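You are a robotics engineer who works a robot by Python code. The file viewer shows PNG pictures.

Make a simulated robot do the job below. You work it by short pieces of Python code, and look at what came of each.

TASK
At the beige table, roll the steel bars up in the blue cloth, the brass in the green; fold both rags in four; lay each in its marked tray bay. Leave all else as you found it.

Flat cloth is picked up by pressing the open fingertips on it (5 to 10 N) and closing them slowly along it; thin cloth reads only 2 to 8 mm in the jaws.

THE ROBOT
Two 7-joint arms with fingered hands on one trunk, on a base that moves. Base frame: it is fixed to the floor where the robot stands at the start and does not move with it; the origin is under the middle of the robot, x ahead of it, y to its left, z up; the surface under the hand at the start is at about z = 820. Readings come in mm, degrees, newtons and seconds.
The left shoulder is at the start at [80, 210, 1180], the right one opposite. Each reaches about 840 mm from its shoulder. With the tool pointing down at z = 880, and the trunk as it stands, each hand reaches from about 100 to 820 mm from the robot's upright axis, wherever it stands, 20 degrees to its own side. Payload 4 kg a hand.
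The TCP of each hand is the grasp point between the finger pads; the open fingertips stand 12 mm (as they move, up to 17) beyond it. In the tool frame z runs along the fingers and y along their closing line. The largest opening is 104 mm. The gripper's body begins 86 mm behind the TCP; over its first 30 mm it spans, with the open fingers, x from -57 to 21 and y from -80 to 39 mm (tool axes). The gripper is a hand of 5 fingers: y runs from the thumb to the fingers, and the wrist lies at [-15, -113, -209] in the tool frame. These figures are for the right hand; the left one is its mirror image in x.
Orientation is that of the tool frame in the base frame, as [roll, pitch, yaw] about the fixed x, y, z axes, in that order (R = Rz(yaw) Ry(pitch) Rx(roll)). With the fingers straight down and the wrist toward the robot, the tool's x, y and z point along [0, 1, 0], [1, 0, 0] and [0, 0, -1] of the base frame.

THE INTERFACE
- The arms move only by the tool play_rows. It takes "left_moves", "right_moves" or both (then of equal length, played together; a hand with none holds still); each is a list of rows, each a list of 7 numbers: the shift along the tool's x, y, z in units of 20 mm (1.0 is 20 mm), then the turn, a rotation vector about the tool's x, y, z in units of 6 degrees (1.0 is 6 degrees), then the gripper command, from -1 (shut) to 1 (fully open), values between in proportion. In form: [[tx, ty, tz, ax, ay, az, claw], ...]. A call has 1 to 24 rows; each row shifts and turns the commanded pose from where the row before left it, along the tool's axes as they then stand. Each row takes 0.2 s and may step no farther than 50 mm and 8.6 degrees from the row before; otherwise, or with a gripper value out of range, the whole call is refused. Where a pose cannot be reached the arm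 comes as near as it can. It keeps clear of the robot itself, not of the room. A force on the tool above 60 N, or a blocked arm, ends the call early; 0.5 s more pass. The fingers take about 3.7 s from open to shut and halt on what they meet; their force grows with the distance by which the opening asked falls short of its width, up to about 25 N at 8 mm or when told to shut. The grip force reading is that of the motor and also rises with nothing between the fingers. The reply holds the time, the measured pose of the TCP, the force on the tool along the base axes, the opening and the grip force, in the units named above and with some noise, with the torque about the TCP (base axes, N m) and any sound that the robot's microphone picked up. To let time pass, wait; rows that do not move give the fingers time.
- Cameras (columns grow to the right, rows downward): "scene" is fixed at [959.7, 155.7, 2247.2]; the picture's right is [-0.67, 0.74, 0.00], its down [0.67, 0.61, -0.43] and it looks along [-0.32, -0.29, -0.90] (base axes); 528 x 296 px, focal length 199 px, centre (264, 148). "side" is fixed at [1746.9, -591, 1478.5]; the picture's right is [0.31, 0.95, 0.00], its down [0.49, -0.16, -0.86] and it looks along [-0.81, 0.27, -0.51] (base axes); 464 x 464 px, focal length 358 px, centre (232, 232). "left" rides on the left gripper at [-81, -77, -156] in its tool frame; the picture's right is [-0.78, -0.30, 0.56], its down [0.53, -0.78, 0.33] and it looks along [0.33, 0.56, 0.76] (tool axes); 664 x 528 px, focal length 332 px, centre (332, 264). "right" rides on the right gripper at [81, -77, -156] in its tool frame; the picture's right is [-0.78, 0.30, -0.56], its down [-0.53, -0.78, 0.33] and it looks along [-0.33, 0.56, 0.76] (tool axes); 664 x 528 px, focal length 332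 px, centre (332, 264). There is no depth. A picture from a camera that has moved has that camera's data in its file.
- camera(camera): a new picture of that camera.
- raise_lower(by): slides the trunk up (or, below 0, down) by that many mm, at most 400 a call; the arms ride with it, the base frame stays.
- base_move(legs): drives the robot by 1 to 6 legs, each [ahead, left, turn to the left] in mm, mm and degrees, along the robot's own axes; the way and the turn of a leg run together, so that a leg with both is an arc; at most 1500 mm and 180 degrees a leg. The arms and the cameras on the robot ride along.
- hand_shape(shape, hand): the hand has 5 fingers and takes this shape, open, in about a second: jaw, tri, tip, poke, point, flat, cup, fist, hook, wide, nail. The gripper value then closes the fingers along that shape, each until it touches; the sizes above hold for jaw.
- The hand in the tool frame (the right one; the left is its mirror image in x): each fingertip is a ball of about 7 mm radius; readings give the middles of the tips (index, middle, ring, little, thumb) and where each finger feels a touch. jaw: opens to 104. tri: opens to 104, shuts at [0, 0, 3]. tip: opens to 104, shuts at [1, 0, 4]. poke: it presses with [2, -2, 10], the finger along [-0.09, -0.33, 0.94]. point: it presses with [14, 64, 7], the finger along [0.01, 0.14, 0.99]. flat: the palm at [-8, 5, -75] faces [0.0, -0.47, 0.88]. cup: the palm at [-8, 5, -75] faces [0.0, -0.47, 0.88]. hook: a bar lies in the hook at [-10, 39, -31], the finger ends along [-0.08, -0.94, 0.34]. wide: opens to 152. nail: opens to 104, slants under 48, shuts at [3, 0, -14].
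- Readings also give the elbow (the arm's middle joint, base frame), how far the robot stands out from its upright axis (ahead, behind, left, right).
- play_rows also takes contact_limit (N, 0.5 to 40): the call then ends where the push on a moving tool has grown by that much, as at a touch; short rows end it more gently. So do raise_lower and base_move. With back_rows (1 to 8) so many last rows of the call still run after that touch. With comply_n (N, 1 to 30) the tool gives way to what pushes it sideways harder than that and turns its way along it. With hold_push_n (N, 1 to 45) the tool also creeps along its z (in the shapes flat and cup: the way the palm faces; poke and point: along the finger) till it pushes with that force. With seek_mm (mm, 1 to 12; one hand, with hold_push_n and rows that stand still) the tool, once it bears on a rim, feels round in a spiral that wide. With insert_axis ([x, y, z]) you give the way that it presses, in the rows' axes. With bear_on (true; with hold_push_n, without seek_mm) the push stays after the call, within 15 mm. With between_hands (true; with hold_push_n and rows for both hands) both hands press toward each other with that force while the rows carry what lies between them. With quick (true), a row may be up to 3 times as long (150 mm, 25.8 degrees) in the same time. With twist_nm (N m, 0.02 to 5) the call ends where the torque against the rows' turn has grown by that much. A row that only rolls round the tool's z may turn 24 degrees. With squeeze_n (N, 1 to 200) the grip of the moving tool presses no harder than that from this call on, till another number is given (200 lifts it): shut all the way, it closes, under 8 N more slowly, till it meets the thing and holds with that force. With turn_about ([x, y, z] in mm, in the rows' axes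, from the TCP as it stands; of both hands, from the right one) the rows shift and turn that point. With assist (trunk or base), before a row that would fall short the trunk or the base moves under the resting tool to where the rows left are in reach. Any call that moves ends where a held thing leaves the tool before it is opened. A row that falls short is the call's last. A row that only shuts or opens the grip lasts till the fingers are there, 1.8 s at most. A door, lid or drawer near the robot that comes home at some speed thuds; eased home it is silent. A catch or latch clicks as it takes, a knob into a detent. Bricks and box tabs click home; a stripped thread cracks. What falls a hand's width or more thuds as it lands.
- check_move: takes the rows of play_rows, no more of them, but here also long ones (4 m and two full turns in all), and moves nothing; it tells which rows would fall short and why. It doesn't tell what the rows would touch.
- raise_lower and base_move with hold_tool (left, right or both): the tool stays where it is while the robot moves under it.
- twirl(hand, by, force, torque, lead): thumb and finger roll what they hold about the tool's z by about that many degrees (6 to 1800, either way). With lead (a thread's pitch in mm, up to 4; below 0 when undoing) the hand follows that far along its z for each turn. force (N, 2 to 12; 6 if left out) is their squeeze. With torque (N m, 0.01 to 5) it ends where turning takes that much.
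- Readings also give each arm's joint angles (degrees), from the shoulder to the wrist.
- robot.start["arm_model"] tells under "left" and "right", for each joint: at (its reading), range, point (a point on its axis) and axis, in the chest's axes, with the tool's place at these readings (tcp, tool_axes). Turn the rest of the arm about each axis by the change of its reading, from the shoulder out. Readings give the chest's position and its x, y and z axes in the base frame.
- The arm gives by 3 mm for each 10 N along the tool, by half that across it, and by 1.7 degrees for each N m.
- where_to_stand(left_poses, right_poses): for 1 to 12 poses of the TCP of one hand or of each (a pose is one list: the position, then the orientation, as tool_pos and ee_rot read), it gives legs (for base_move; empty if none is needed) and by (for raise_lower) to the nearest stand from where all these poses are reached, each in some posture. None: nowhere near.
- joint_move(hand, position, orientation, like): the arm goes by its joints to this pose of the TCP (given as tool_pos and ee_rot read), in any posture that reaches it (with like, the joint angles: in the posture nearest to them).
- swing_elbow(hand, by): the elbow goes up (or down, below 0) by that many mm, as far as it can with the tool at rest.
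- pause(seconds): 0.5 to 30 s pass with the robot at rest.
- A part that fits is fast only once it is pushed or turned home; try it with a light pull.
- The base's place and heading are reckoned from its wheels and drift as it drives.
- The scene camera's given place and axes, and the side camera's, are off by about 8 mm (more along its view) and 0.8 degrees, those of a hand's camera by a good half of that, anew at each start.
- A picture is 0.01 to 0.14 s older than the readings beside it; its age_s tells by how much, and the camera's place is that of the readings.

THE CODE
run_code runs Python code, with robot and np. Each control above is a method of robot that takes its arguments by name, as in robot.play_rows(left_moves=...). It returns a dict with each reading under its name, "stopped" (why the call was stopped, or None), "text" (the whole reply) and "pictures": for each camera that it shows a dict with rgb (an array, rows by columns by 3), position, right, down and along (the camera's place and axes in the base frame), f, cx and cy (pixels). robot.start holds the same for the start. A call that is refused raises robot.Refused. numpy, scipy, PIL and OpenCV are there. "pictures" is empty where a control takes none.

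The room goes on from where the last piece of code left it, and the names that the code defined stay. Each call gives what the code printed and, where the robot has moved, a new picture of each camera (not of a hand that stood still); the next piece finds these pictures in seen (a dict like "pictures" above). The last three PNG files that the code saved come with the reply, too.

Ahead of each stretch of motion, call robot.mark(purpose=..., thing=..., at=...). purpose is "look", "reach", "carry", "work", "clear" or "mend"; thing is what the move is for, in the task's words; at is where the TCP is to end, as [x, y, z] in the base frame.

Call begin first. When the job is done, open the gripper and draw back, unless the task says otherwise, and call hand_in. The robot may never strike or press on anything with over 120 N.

Request:
begin()

```text
The code runs in /workdir/runs/start0.
t: 0.0
left_tool_pos: [539.1, 159.7, 1043.2]
left_ee_rot: [-180.0, 0.0, 90.0]
left_wrist_force: [0.0, 0.0, 0.0]
left_wrist_torque: [0.0, 0.0, 0.0]
left_width: 103.7
left_finger_force: 0.0
left_shape: jaw
left_fingertips: [[-5.9, 58.3, 3.0], [10.8, 58.5, 4.0], [28.8, 59.6, -0.7], [43.3, 56.9, -18.8], [-0.9, -58.9, 2.1]]
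left_joint angles: [-45.9, 70.8, 55.0, 100.8, -49.3, -97.0, -33.9]
left_elbow: [263.0, -2.0, 1071.0]
right_tool_pos: [546.4, -272.4, 994.3]
right_ee_rot: [-179.9, -0.1, 90.0]
right_wrist_force: [0.0, 0.0, 0.0]
right_wrist_torque: [0.0, 0.0, 0.0]
right_width: 103.7
right_finger_force: 0.0
right_shape: jaw
right_fingertips: [[6.1, 59.2, 3.1], [-10.5, 59.1, 4.1], [-27.7, 58.8, 0.2], [-42.6, 57.2, -18.4], [0.4, -58.9, 2.1]]
right_joint angles: [42.0, 52.9, -40.4, 99.1, 33.4, -98.5, 15.1]
right_elbow: [242.0, -373.0, 987.0]
trunk travel left (down, up): [-555.0, 285.0]
robot x, y, heading: [-0.9, -2.1, 0.2]
stands out: [620.0, 270.0, 300.0, 440.0]
chest position: [3.3, -1.2, 1180.1]
chest axes: [[1.0, 0.0, -0.0028], [0.0, 1.0, 0.001], [0.0028, -0.001, 1.0]]
at 0 s; pictures: scene, right, left, side
```

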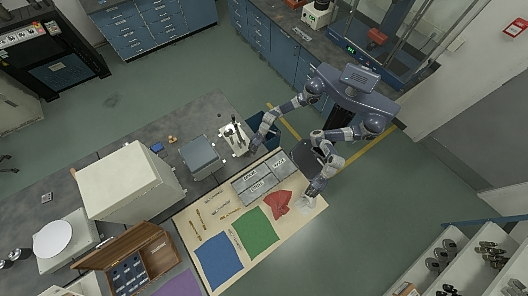

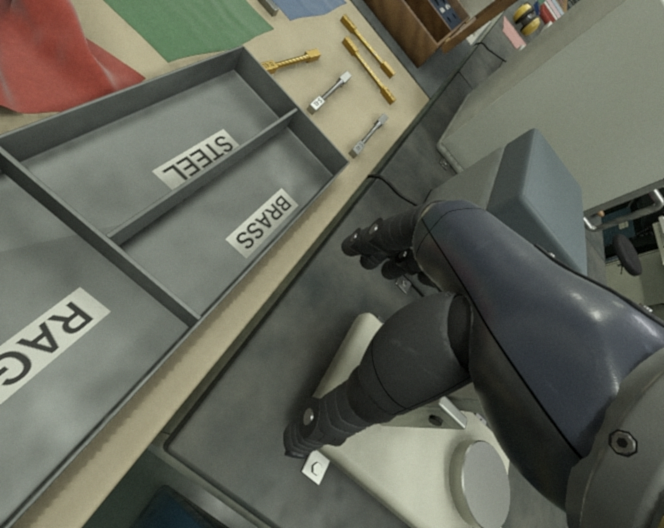

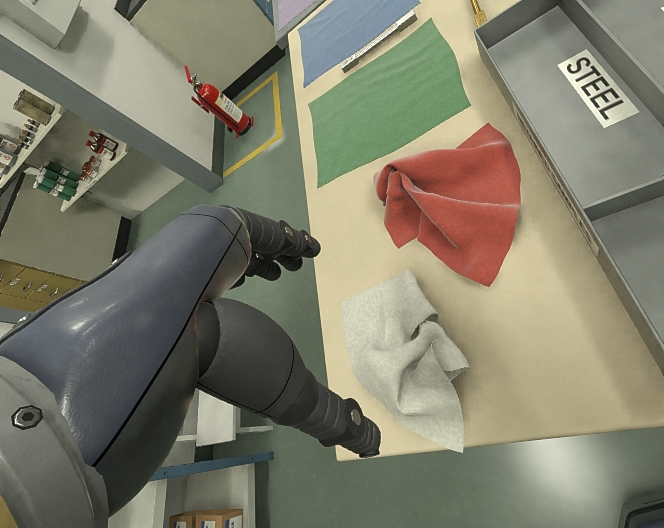

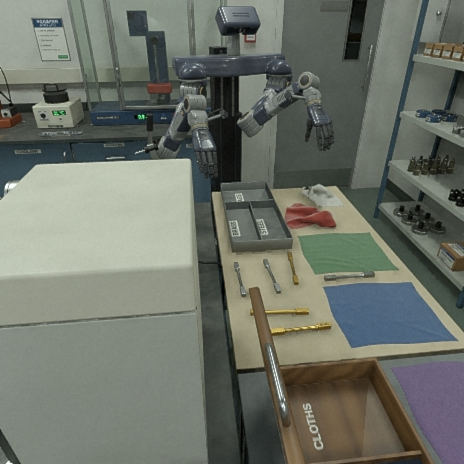

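```python
import numpy as np, cv2
from PIL import Image
S=robot.start
print(S.keys())
print(S['text'][:3000])
for k,p in S['pictures'].items():
    print(k,{a:(np.round(b,4).tolist() if a!='rgb' else b.shape) for a,b in p.items()})
def up(p,box=None,s=3,name='a.png'):
    im=p['rgb'] if isinstance(p,dict) else p
    if box: im=im[box[1]:box[3],box[0]:box[2]]
    im=cv2.resize(np.ascontiguousarray(im),None,fx=s,fy=s,interpolation=cv2.INTER_CUBIC)
    Image.fromarray(im).save(name)
P0=S['pictures']
up(P0['scene'],(150,110,350,296),6,'a.png')
up(P0['side'],(200,160,464,400),5,'b.png')
print(S['arm_model'])
```

```text
dict_keys(['stopped', 'text', 't', 'left_tool_pos', 'left_ee_rot', 'left_wrist_force', 'left_wrist_torque', 'left_width', 'left_finger_force', 'left_shape', 'left_fingertips', 'left_joint angles', 'left_elbow', 'right_tool_pos', 'right_ee_rot', 'right_wrist_force', 'right_wrist_torque', 'right_width', 'right_finger_force', 'right_shape', 'right_fingertips', 'right_joint angles', 'right_elbow', 'trunk travel left (down, up)', 'robot x, y, heading', 'stands out', 'chest position', 'chest axes', 'pictures', 'arm_model'])
t: 0.0
left_tool_pos: [539.1, 159.7, 1043.2]
left_ee_rot: [-180.0, 0.0, 90.0]
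left_wrist_force: [0.0, 0.0, 0.0]
left_wrist_torque: [0.0, 0.0, 0.0]
left_width: 103.7
left_finger_force: 0.0
left_shape: jaw
left_fingertips: [[-5.9, 58.3, 3.0], [10.8, 58.5, 4.0], [28.8, 59.6, -0.7], [43.3, 56.9, -18.8], [-0.9, -58.9, 2.1]]
left_joint angles: [-45.9, 70.8, 55.0, 100.8, -49.3, -97.0, -33.9]
left_elbow: [263.0, -2.0, 1071.0]
right_tool_pos: [546.4, -272.4, 994.3]
right_ee_rot: [-179.9, -0.1, 90.0]
right_wrist_force: [0.0, 0.0, 0.0]
right_wrist_torque: [0.0, 0.0, 0.0]
right_width: 103.7
right_finger_force: 0.0
right_shape: jaw
right_fingertips: [[6.1, 59.2, 3.1], [-10.5, 59.1, 4.1], [-27.7, 58.8, 0.2], [-42.6, 57.2, -18.4], [0.4, -58.9, 2.1]]
right_joint angles: [42.0, 52.9, -40.4, 99.1, 33.4, -98.5, 15.1]
right_elbow: [242.0, -373.0, 987.0]
trunk travel left (down, up): [-555.0, 285.0]
robot x, y, heading: [-0.9, -2.1, 0.2]
stands out: [620.0, 270.0, 300.0, 440.0]
chest position: [3.3, -1.2, 1180.1]
chest axes: [[1.0, 0.0, -0.0028], [0.0, 1.0, 0.001], [0.0028, -0.001, 1.0]]
scene {'position': [959.7, 155.7, 2247.2], 'right': [-0.6731, 0.7396, 0.0], 'down': [0.6666, 0.6066, -0.4333], 'along': [-0.3205, -0.2916, -0.9012], 'f': 199.0, 'cx': 264.0, 'cy': 148.0, 'age_s': 0.075, 'rgb': (296, 528, 3)}
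right {'position': [470.2, -191.7, 1150.2], 'right': [0.2961, -0.777, 0.5555], 'down': [-0.7772, -0.534, -0.3327], 'along': [0.5553, -0.3332, -0.762], 'f': 331.5, 'cx': 332.0, 'cy': 264.0, 'age_s': 0.019, 'rgb': (528, 664, 3)}
left {'position': [462.1, 77.8, 1198.7], 'right': [-0.2959, -0.7761, -0.5568], 'down': [-0.7767, 0.5348, -0.3328], 'along': [0.5561, 0.334, -0.7611], 'f': 331.5, 'cx': 332.0, 'cy': 264.0, 'age_s': 0.023, 'rgb': (528, 664, 3)}
side {'position': [1746.9, -591.0, 1478.5], 'right': [0.3127, 0.9499, 0.0], 'down': [0.4891, -0.161, -0.8572], 'along': [-0.8142, 0.268, -0.5149], 'f': 357.8, 'cx': 232.0, 'cy': 232.0, 'age_s': 0.098, 'rgb': (464, 464, 3)}
{'left': {'at': [-45.87, 70.83, 54.96, 100.79, -49.27, -97.0, -33.91], 'range': [[-107.0, 107.0], [-66.0, 124.0], [-147.0, 147.0], [2.0, 147.0], [-164.0, 164.0], [-115.0, 115.0], [-172.0, 172.0]], 'point': [[76.5, 211.3, 70.1], [76.7, 211.2, 0.1], [136.0, 150.1, -29.2], [259.9, -1.0, -108.5], [300.1, 63.9, -47.0], [418.7, 177.1, 74.4], [461.1, 177.0, 18.7]], 'axis': [[-0.0028, 0.001, 1.0], [-0.7177, -0.6963, -0.0013], [-0.6587, 0.6782, 0.3258], [-0.227, -0.592, 0.7733], [-0.5814, -0.5547, -0.5952], [0.444, -0.8294, 0.3392], [-0.6058, 0.0011, 0.7956]], 'slides': [False, False, False, False, False, False, False], 'tcp': [533.3, 161.8, -134.2], 'tool_axes': [[-0.0001, 1.0, -0.0014], [1.0, 0.0001, 0.005], [0.005, -0.0014, -1.0]]}, 'right': {'at': [41.97, 52.86, -40.42, 99.05, 33.41, -98.54, 15.07], 'range': [[-107.0, 107.0], [-66.0, 124.0], [-147.0, 147.0], [2.0, 147.0], [-164.0, 164.0], [-115.0, 115.0], [-172.0, 172.0]], 'point': [[76.5, -208.7, 70.5], [76.7, -208.8, 0.5], [130.2, -256.9, -53.6], [239.5, -372.4, -192.1], [289.7, -337.8, -115.4], [426.5, -285.4, 26.6], [468.8, -285.4, -29.1]], 'axis': [[0.0028,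 -0.001, -1.0], [-0.6688, -0.7434, -0.0011], [0.5943, -0.5337, -0.6016], [-0.2196, -0.8273, 0.517], [0.6705, 0.257, 0.696], [0.2069, -0.9657, 0.1572], [0.605, 0.0, -0.7963]], 'slides': [False, False, False, False, False, False, False], 'tcp': [540.8, -270.4, -182.2], 'tool_axes': [[0.0001, 1.0, 0.0], [1.0, -0.0001, 0.0039], [0.0039, 0.0, -1.0]]}}
at 0 s; pictures: a.png, b.png
```

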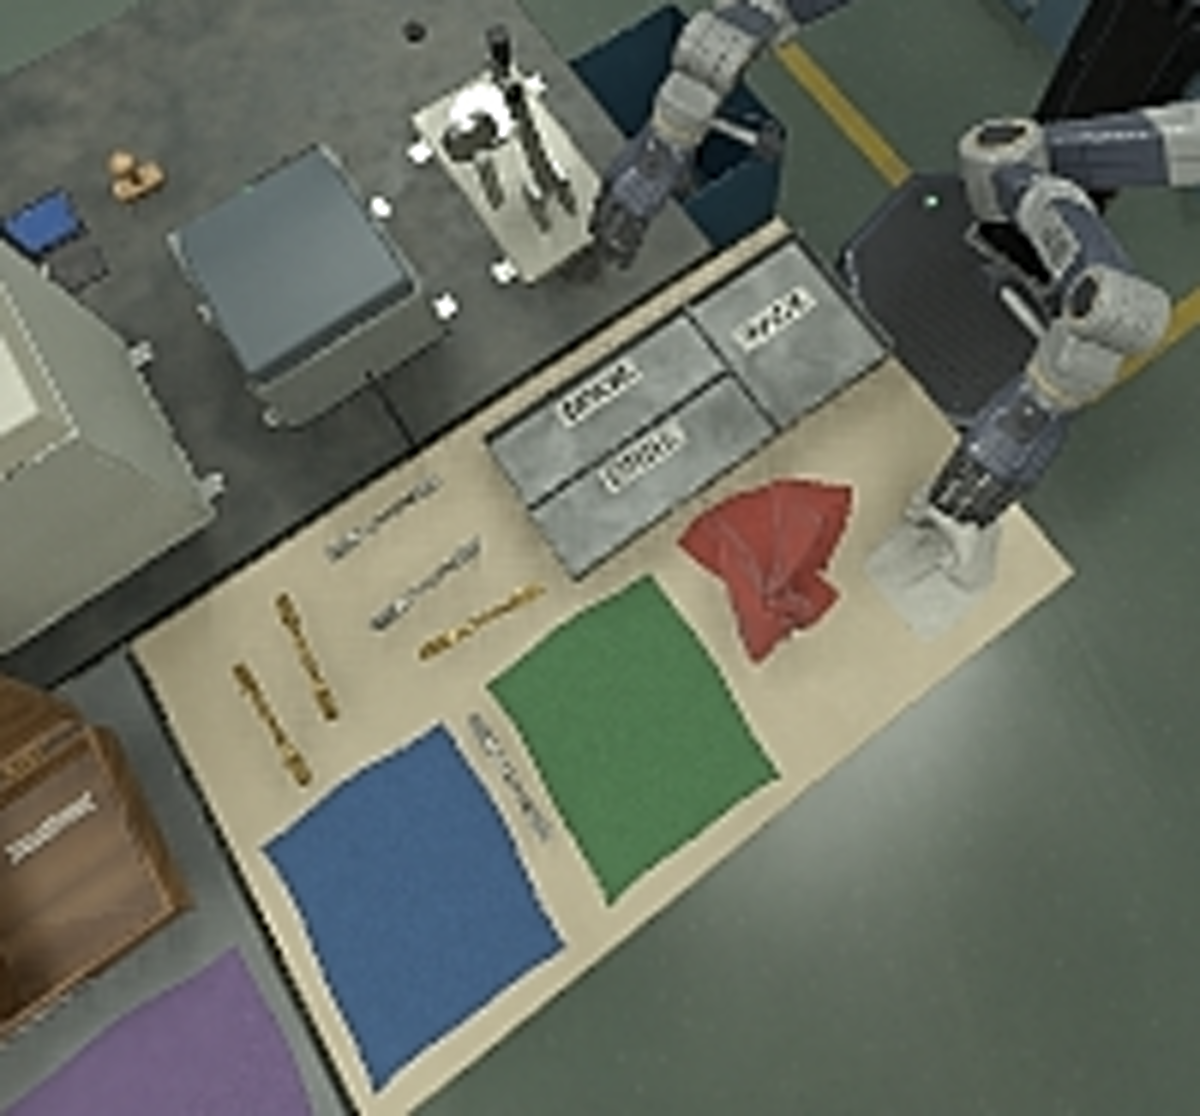

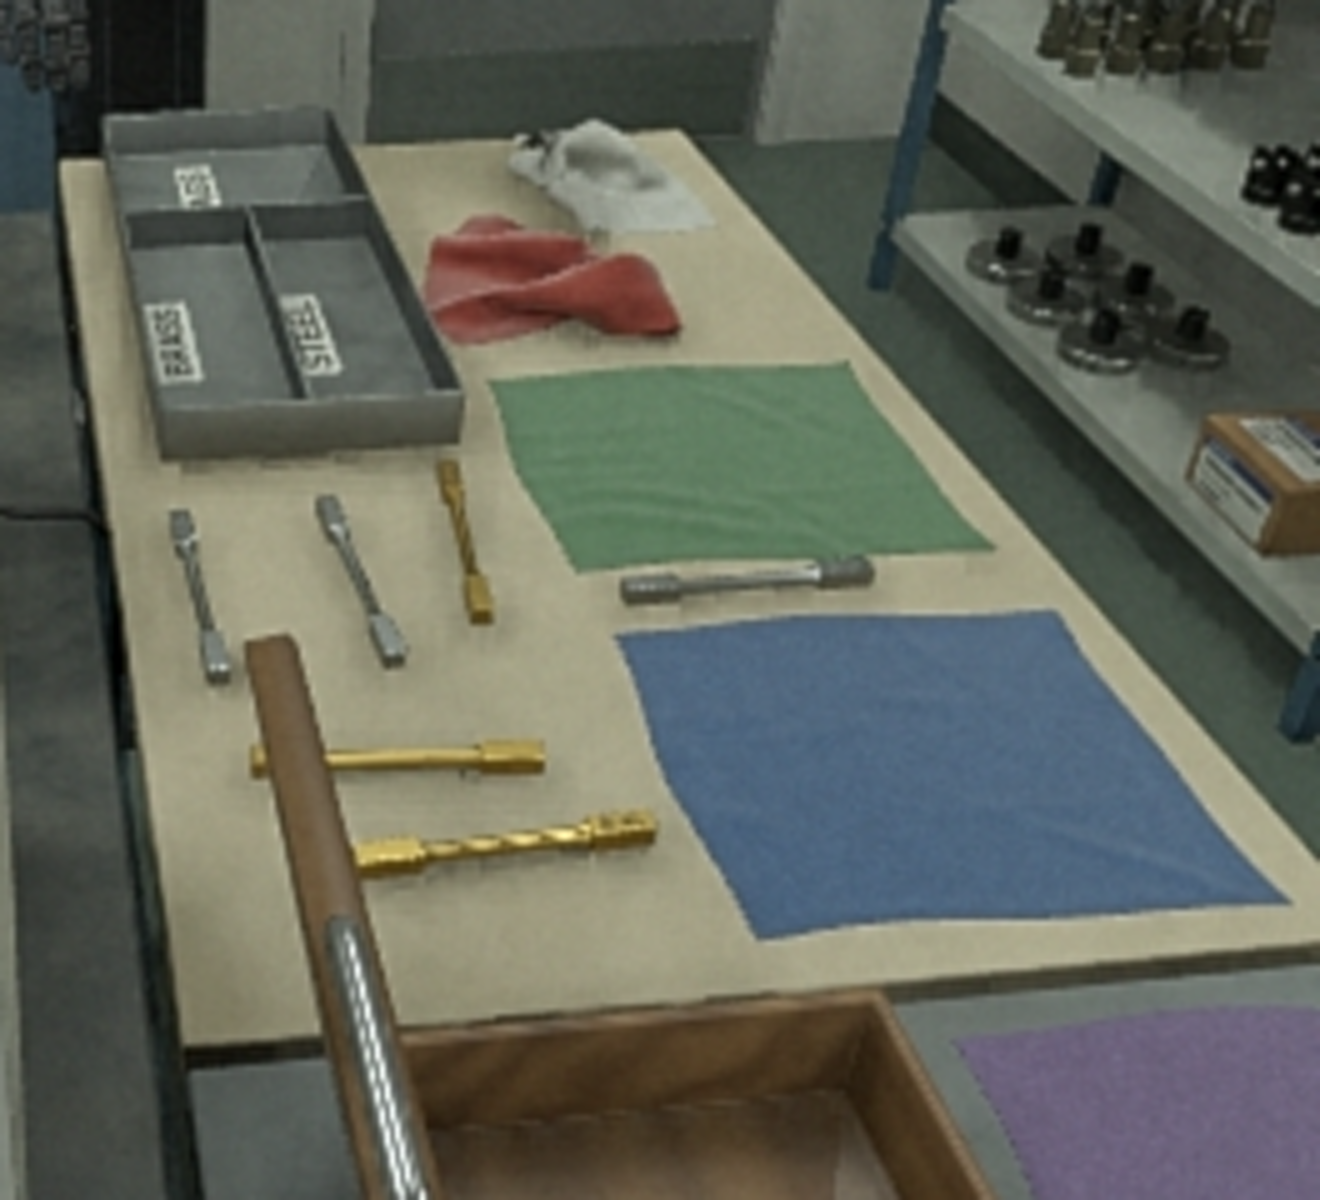

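```python
from scipy.spatial.transform import Rotation as Rot
ZT=820.
def ray(p,u,v):
    d=np.array(p['along'])+np.array(p['right'])*(u-p['cx'])/p['f']+np.array(p['down'])*(v-p['cy'])/p['f']
    return np.array(p['position'],float),d
def bp(p,u,v,z=None):
    z=ZT if z is None else z
    o,d=ray(p,u,v); return o+d*(z-o[2])/d[2]
def proj(p,X):
    X=np.array(X,float)-np.array(p['position'])
    zz=X@np.array(p['along'])
    return np.stack([p['cx']+p['f']*(X@np.array(p['right']))/zz,p['cy']+p['f']*(X@np.array(p['down']))/zz],-1)
def tri(*obs):
    A=np.zeros((3,3));b=np.zeros(3)
    for p,u,v in obs:
        o,d=ray(p,u,v);d/=np.linalg.norm(d);M=np.eye(3)-np.outer(d,d);A+=M;b+=M@o
    X=np.linalg.solve(A,b)
    return X,[np.round(proj(p,X)-[u,v],1) for p,u,v in obs]
def ortho(p,x0,x1,y0,y1,z=None,s=1.0,grid=50,name=None):
    # picture: right = +x, up = +y
    z=ZT if z is None else z
    xs=np.arange(x0,x1,1/s);ys=np.arange(y1,y0,-1/s)
    X,Y=np.meshgrid(xs,ys);Pn=np.stack([X,Y,np.full_like(X,z)],-1)
    uv=proj(p,Pn).astype(np.float32)
    zz=(Pn-np.array(p['position']))@np.array(p['along'])
    uv[zz<=0]=-10
    im=cv2.remap(np.ascontiguousarray(p['rgb']),uv[...,0]-0.5,uv[...,1]-0.5,cv2.INTER_CUBIC)
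    if grid:
        ov=im.copy()
        for x in range(int(np.ceil(x0/grid)*grid),int(x1),grid):
            c=int((x-x0)*s);cv2.line(ov,(c,0),(c,im.shape[0]),(255,255,255),1)
        for y in range(int(np.ceil(y0/grid)*grid),int(y1),grid):
            r=int((y1-y)*s);cv2.line(ov,(0,r),(im.shape[1],r),(255,255,255),1)
        im=cv2.addWeighted(im,0.72,ov,0.28,0)
        for x in range(int(np.ceil(x0/grid)*grid),int(x1),grid):
            c=int((x-x0)*s);cv2.putText(im,str(x),(c+1,11),cv2.FONT_HERSHEY_SIMPLEX,0.38,(255,255,0),1)
        for y in range(int(np.ceil(y0/grid)*grid),int(y1),grid):
            r=int((y1-y)*s);cv2.putText(im,str(y),(1,r-2),cv2.FONT_HERSHEY_SIMPLEX,0.38,(255,255,0),1)
    if name: Image.fromarray(im).save(name)
    return im
ortho(P0['scene'],200,1500,-400,450,s=1.1,name='a.png')
ortho(P0['side'],200,1500,-400,450,s=1.1,name='b.png')
ortho(P0['left'],200,1500,-400,450,s=1.1,name='c.png');
```

```text
at 0 s; pictures: a.png, b.png, c.png
```

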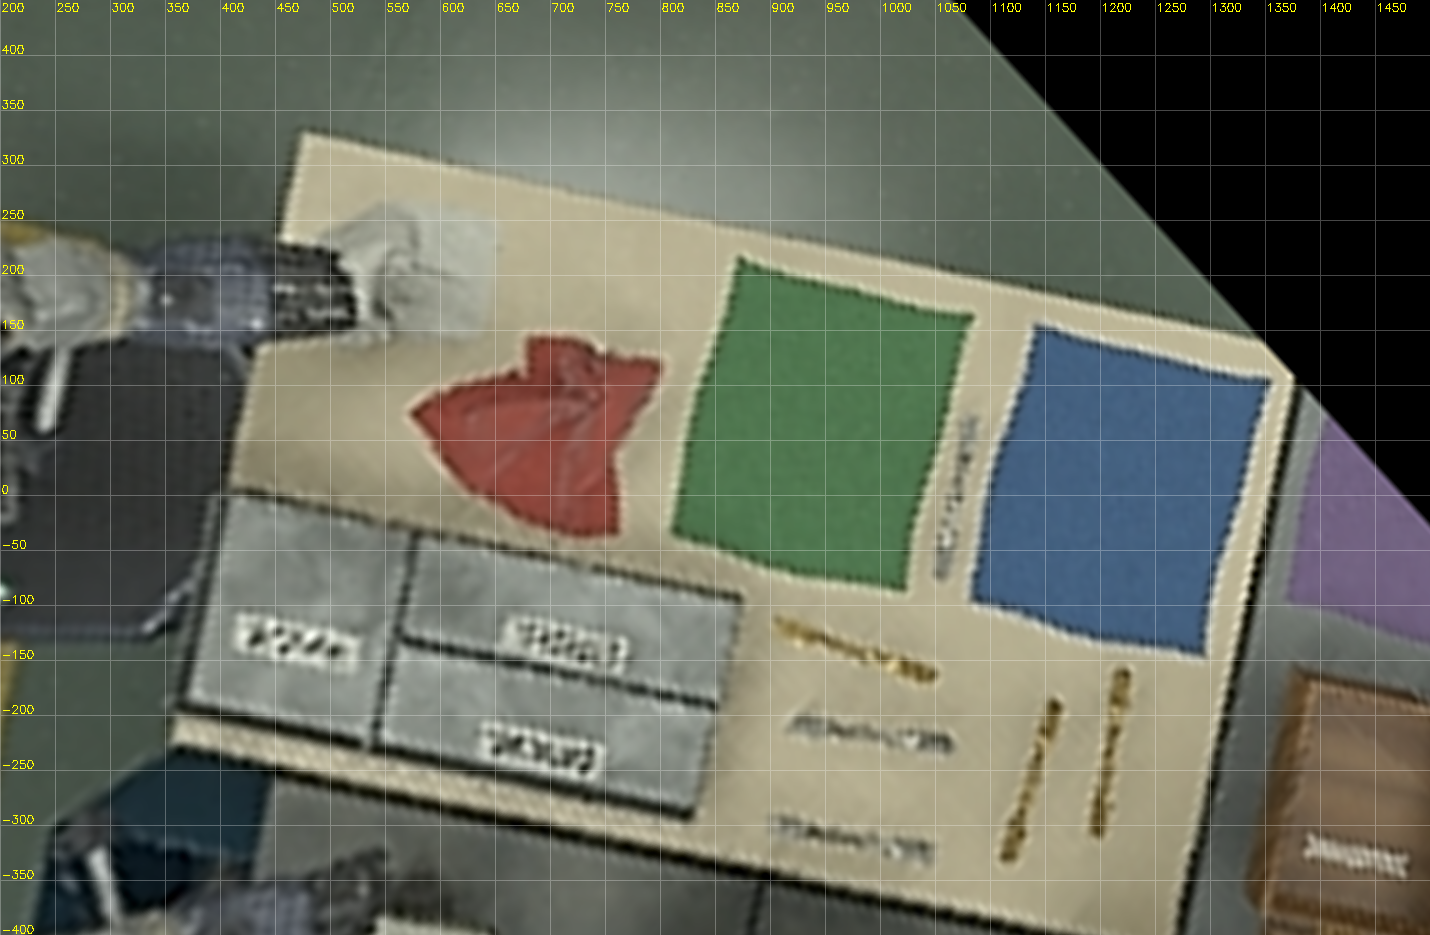

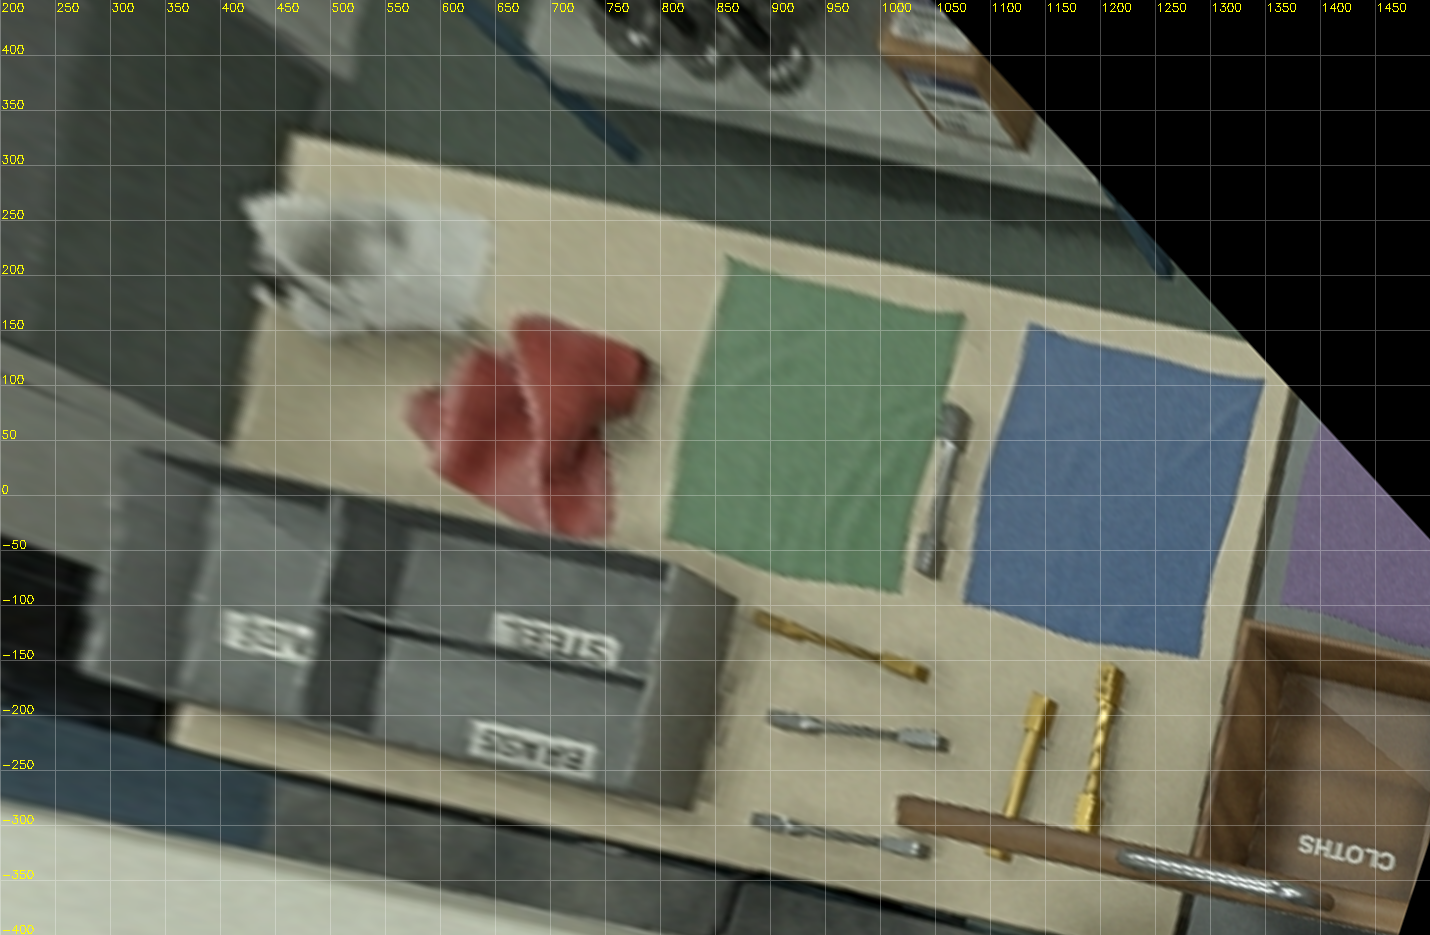

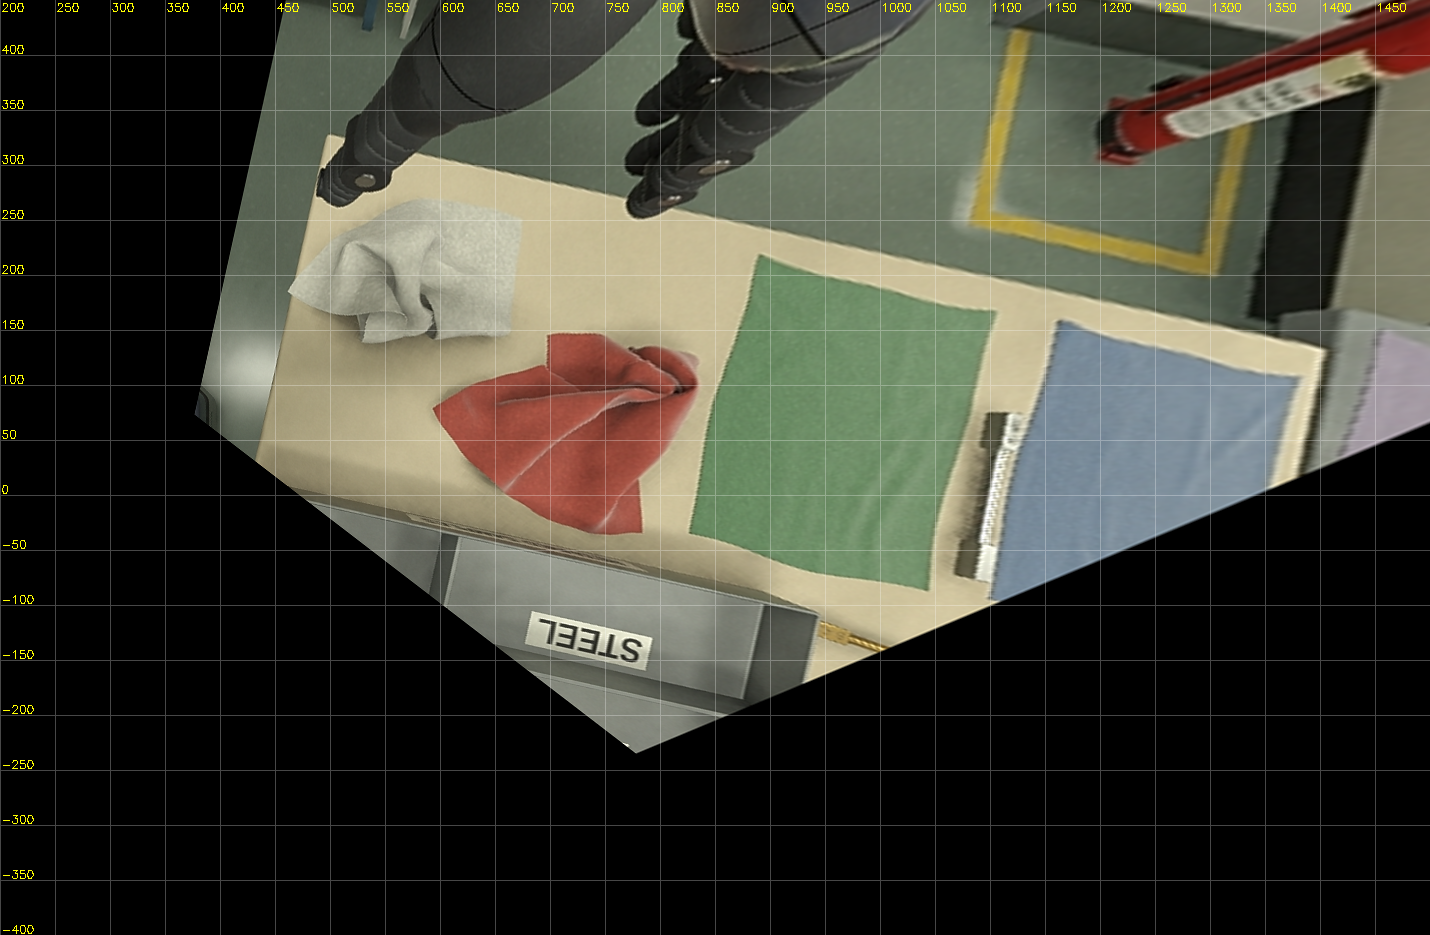

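```python
ortho(P0['scene'],-900,2400,-900,1900,z=0,s=0.42,grid=200,name='a.png')
ortho(P0['left'],-900,2400,-900,1900,z=0,s=0.42,grid=200,name='b.png')
up(P0['scene'],None,3,'c.png')
```

```text
at 0 s; pictures: a.png, b.png, c.png
```

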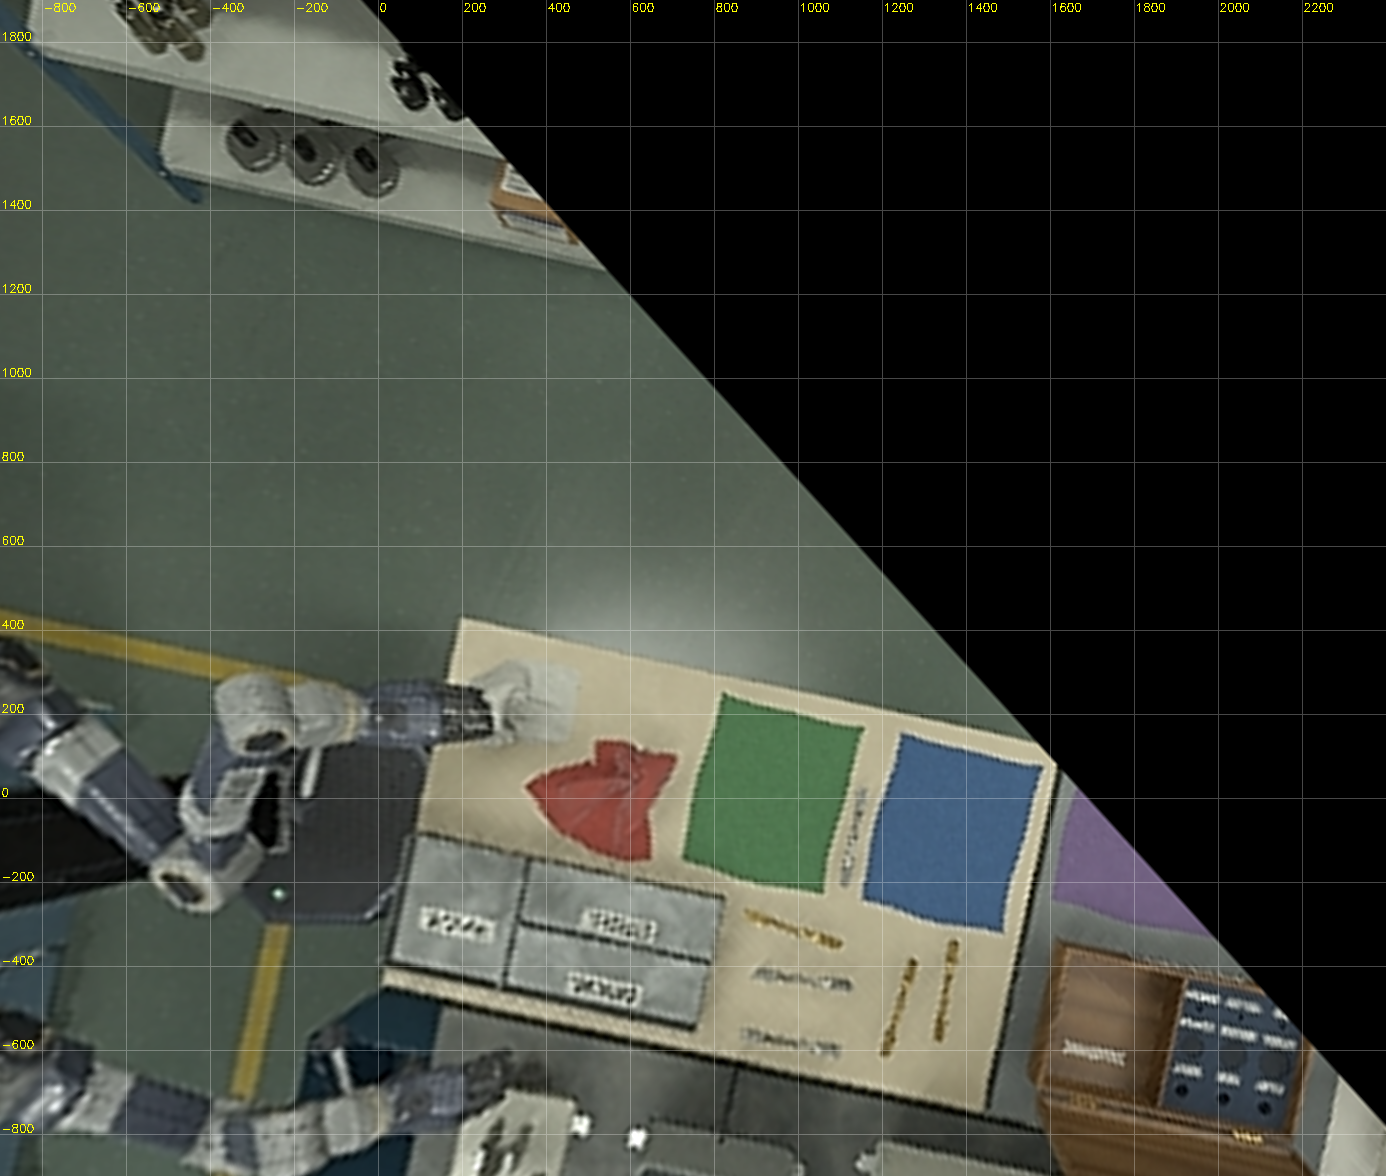

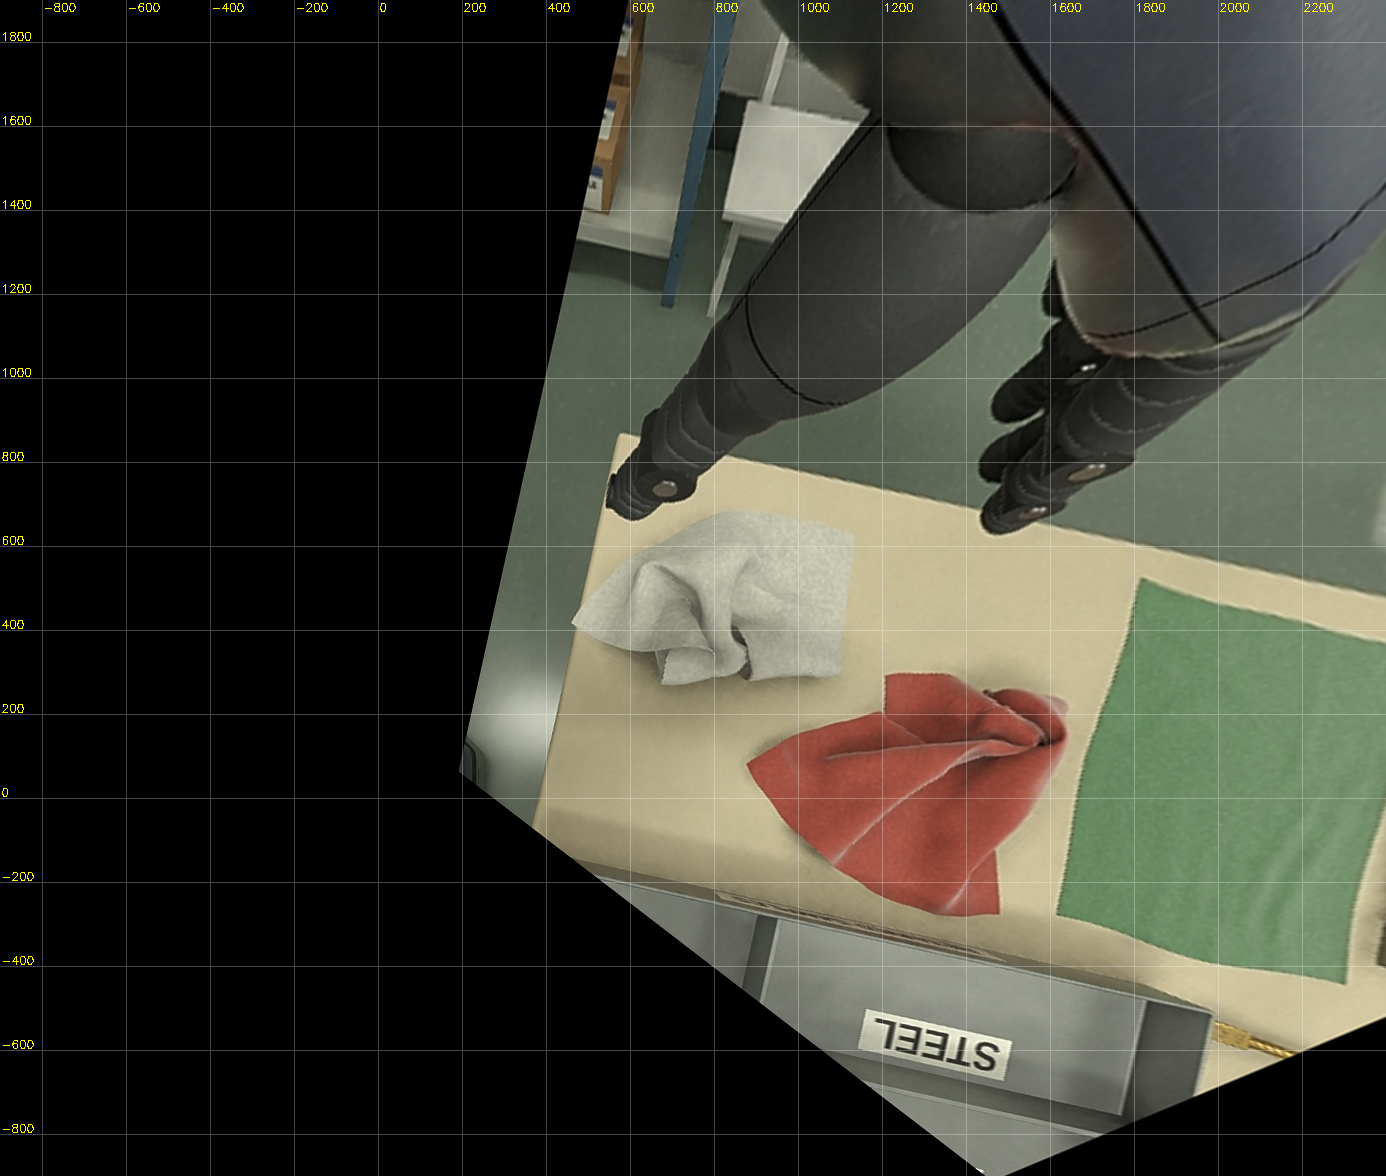

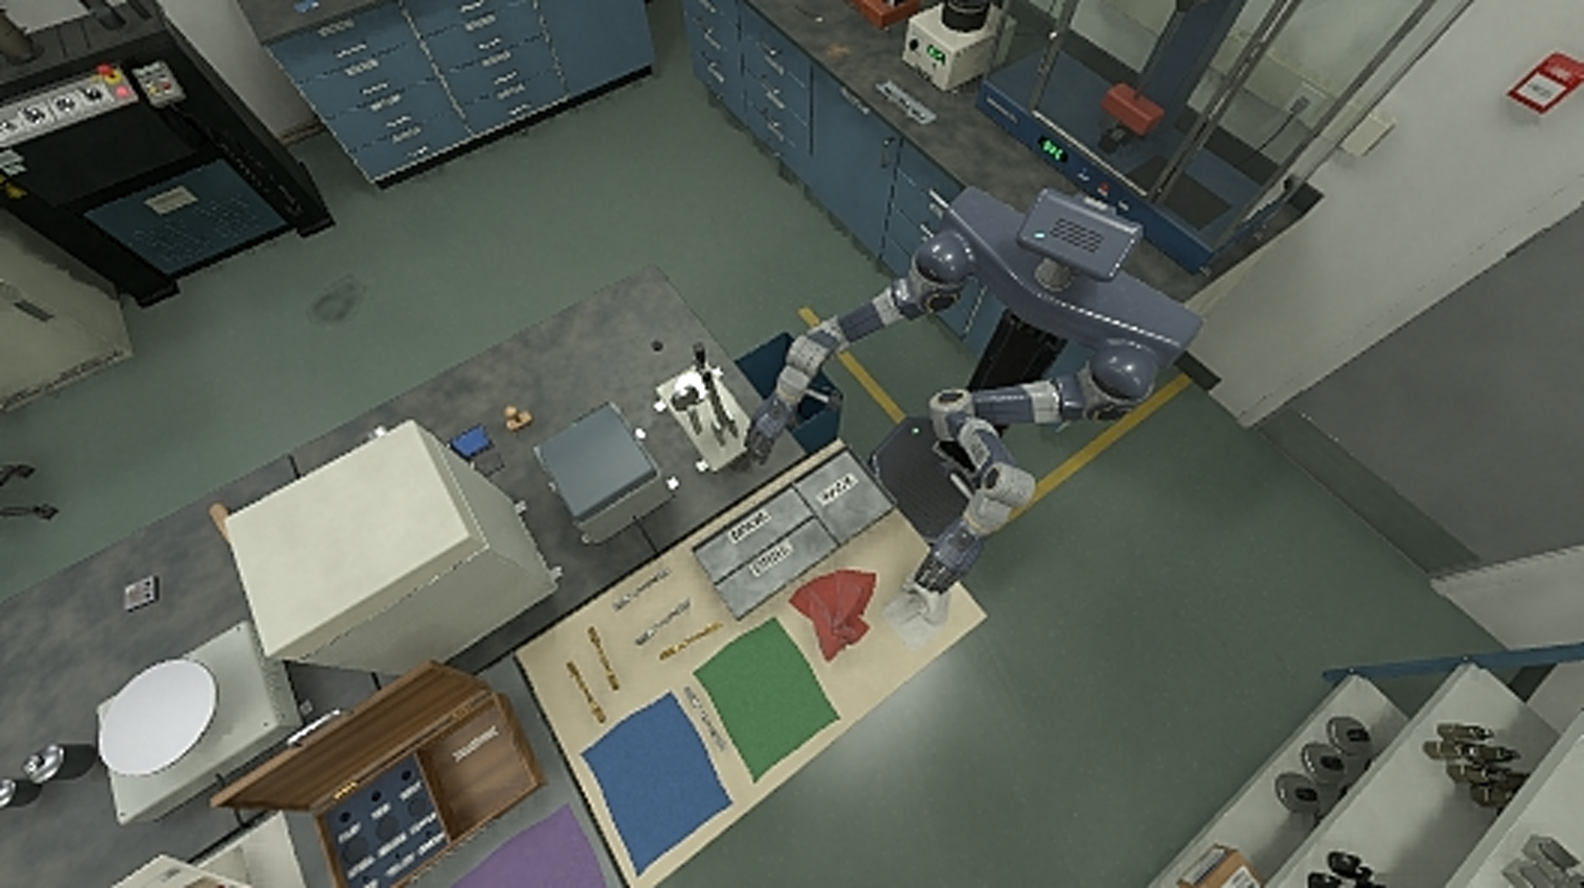

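```python
for uv in [(222,185),(225,115),(283,137),(272,465),(272,433),(225,175),(143,250),(128,300)]:
    print(uv,np.round(bp(P0['left'],*uv,0)))
up(P0['left'],None,2,'a.png')
up(P0['right'],None,2,'b.png')
ortho(P0['left'],400,3600,-400,2400,z=0,s=0.35,grid=200,name='c.png');
```

```text
(222, 185) [2486. 1197.    0.]
(225, 115) [3240. 1033.    0.]
(283, 137) [2413.  608.    0.]
(272, 465) [ 655. 1188.    0.]
(272, 433) [ 771. 1157.    0.]
(225, 175) [2558. 1152.    0.]
(143, 250) [2576. 2181.    0.]
(128, 300) [2186. 2371.    0.]
at 0 s; pictures: a.png, b.png, c.png
```

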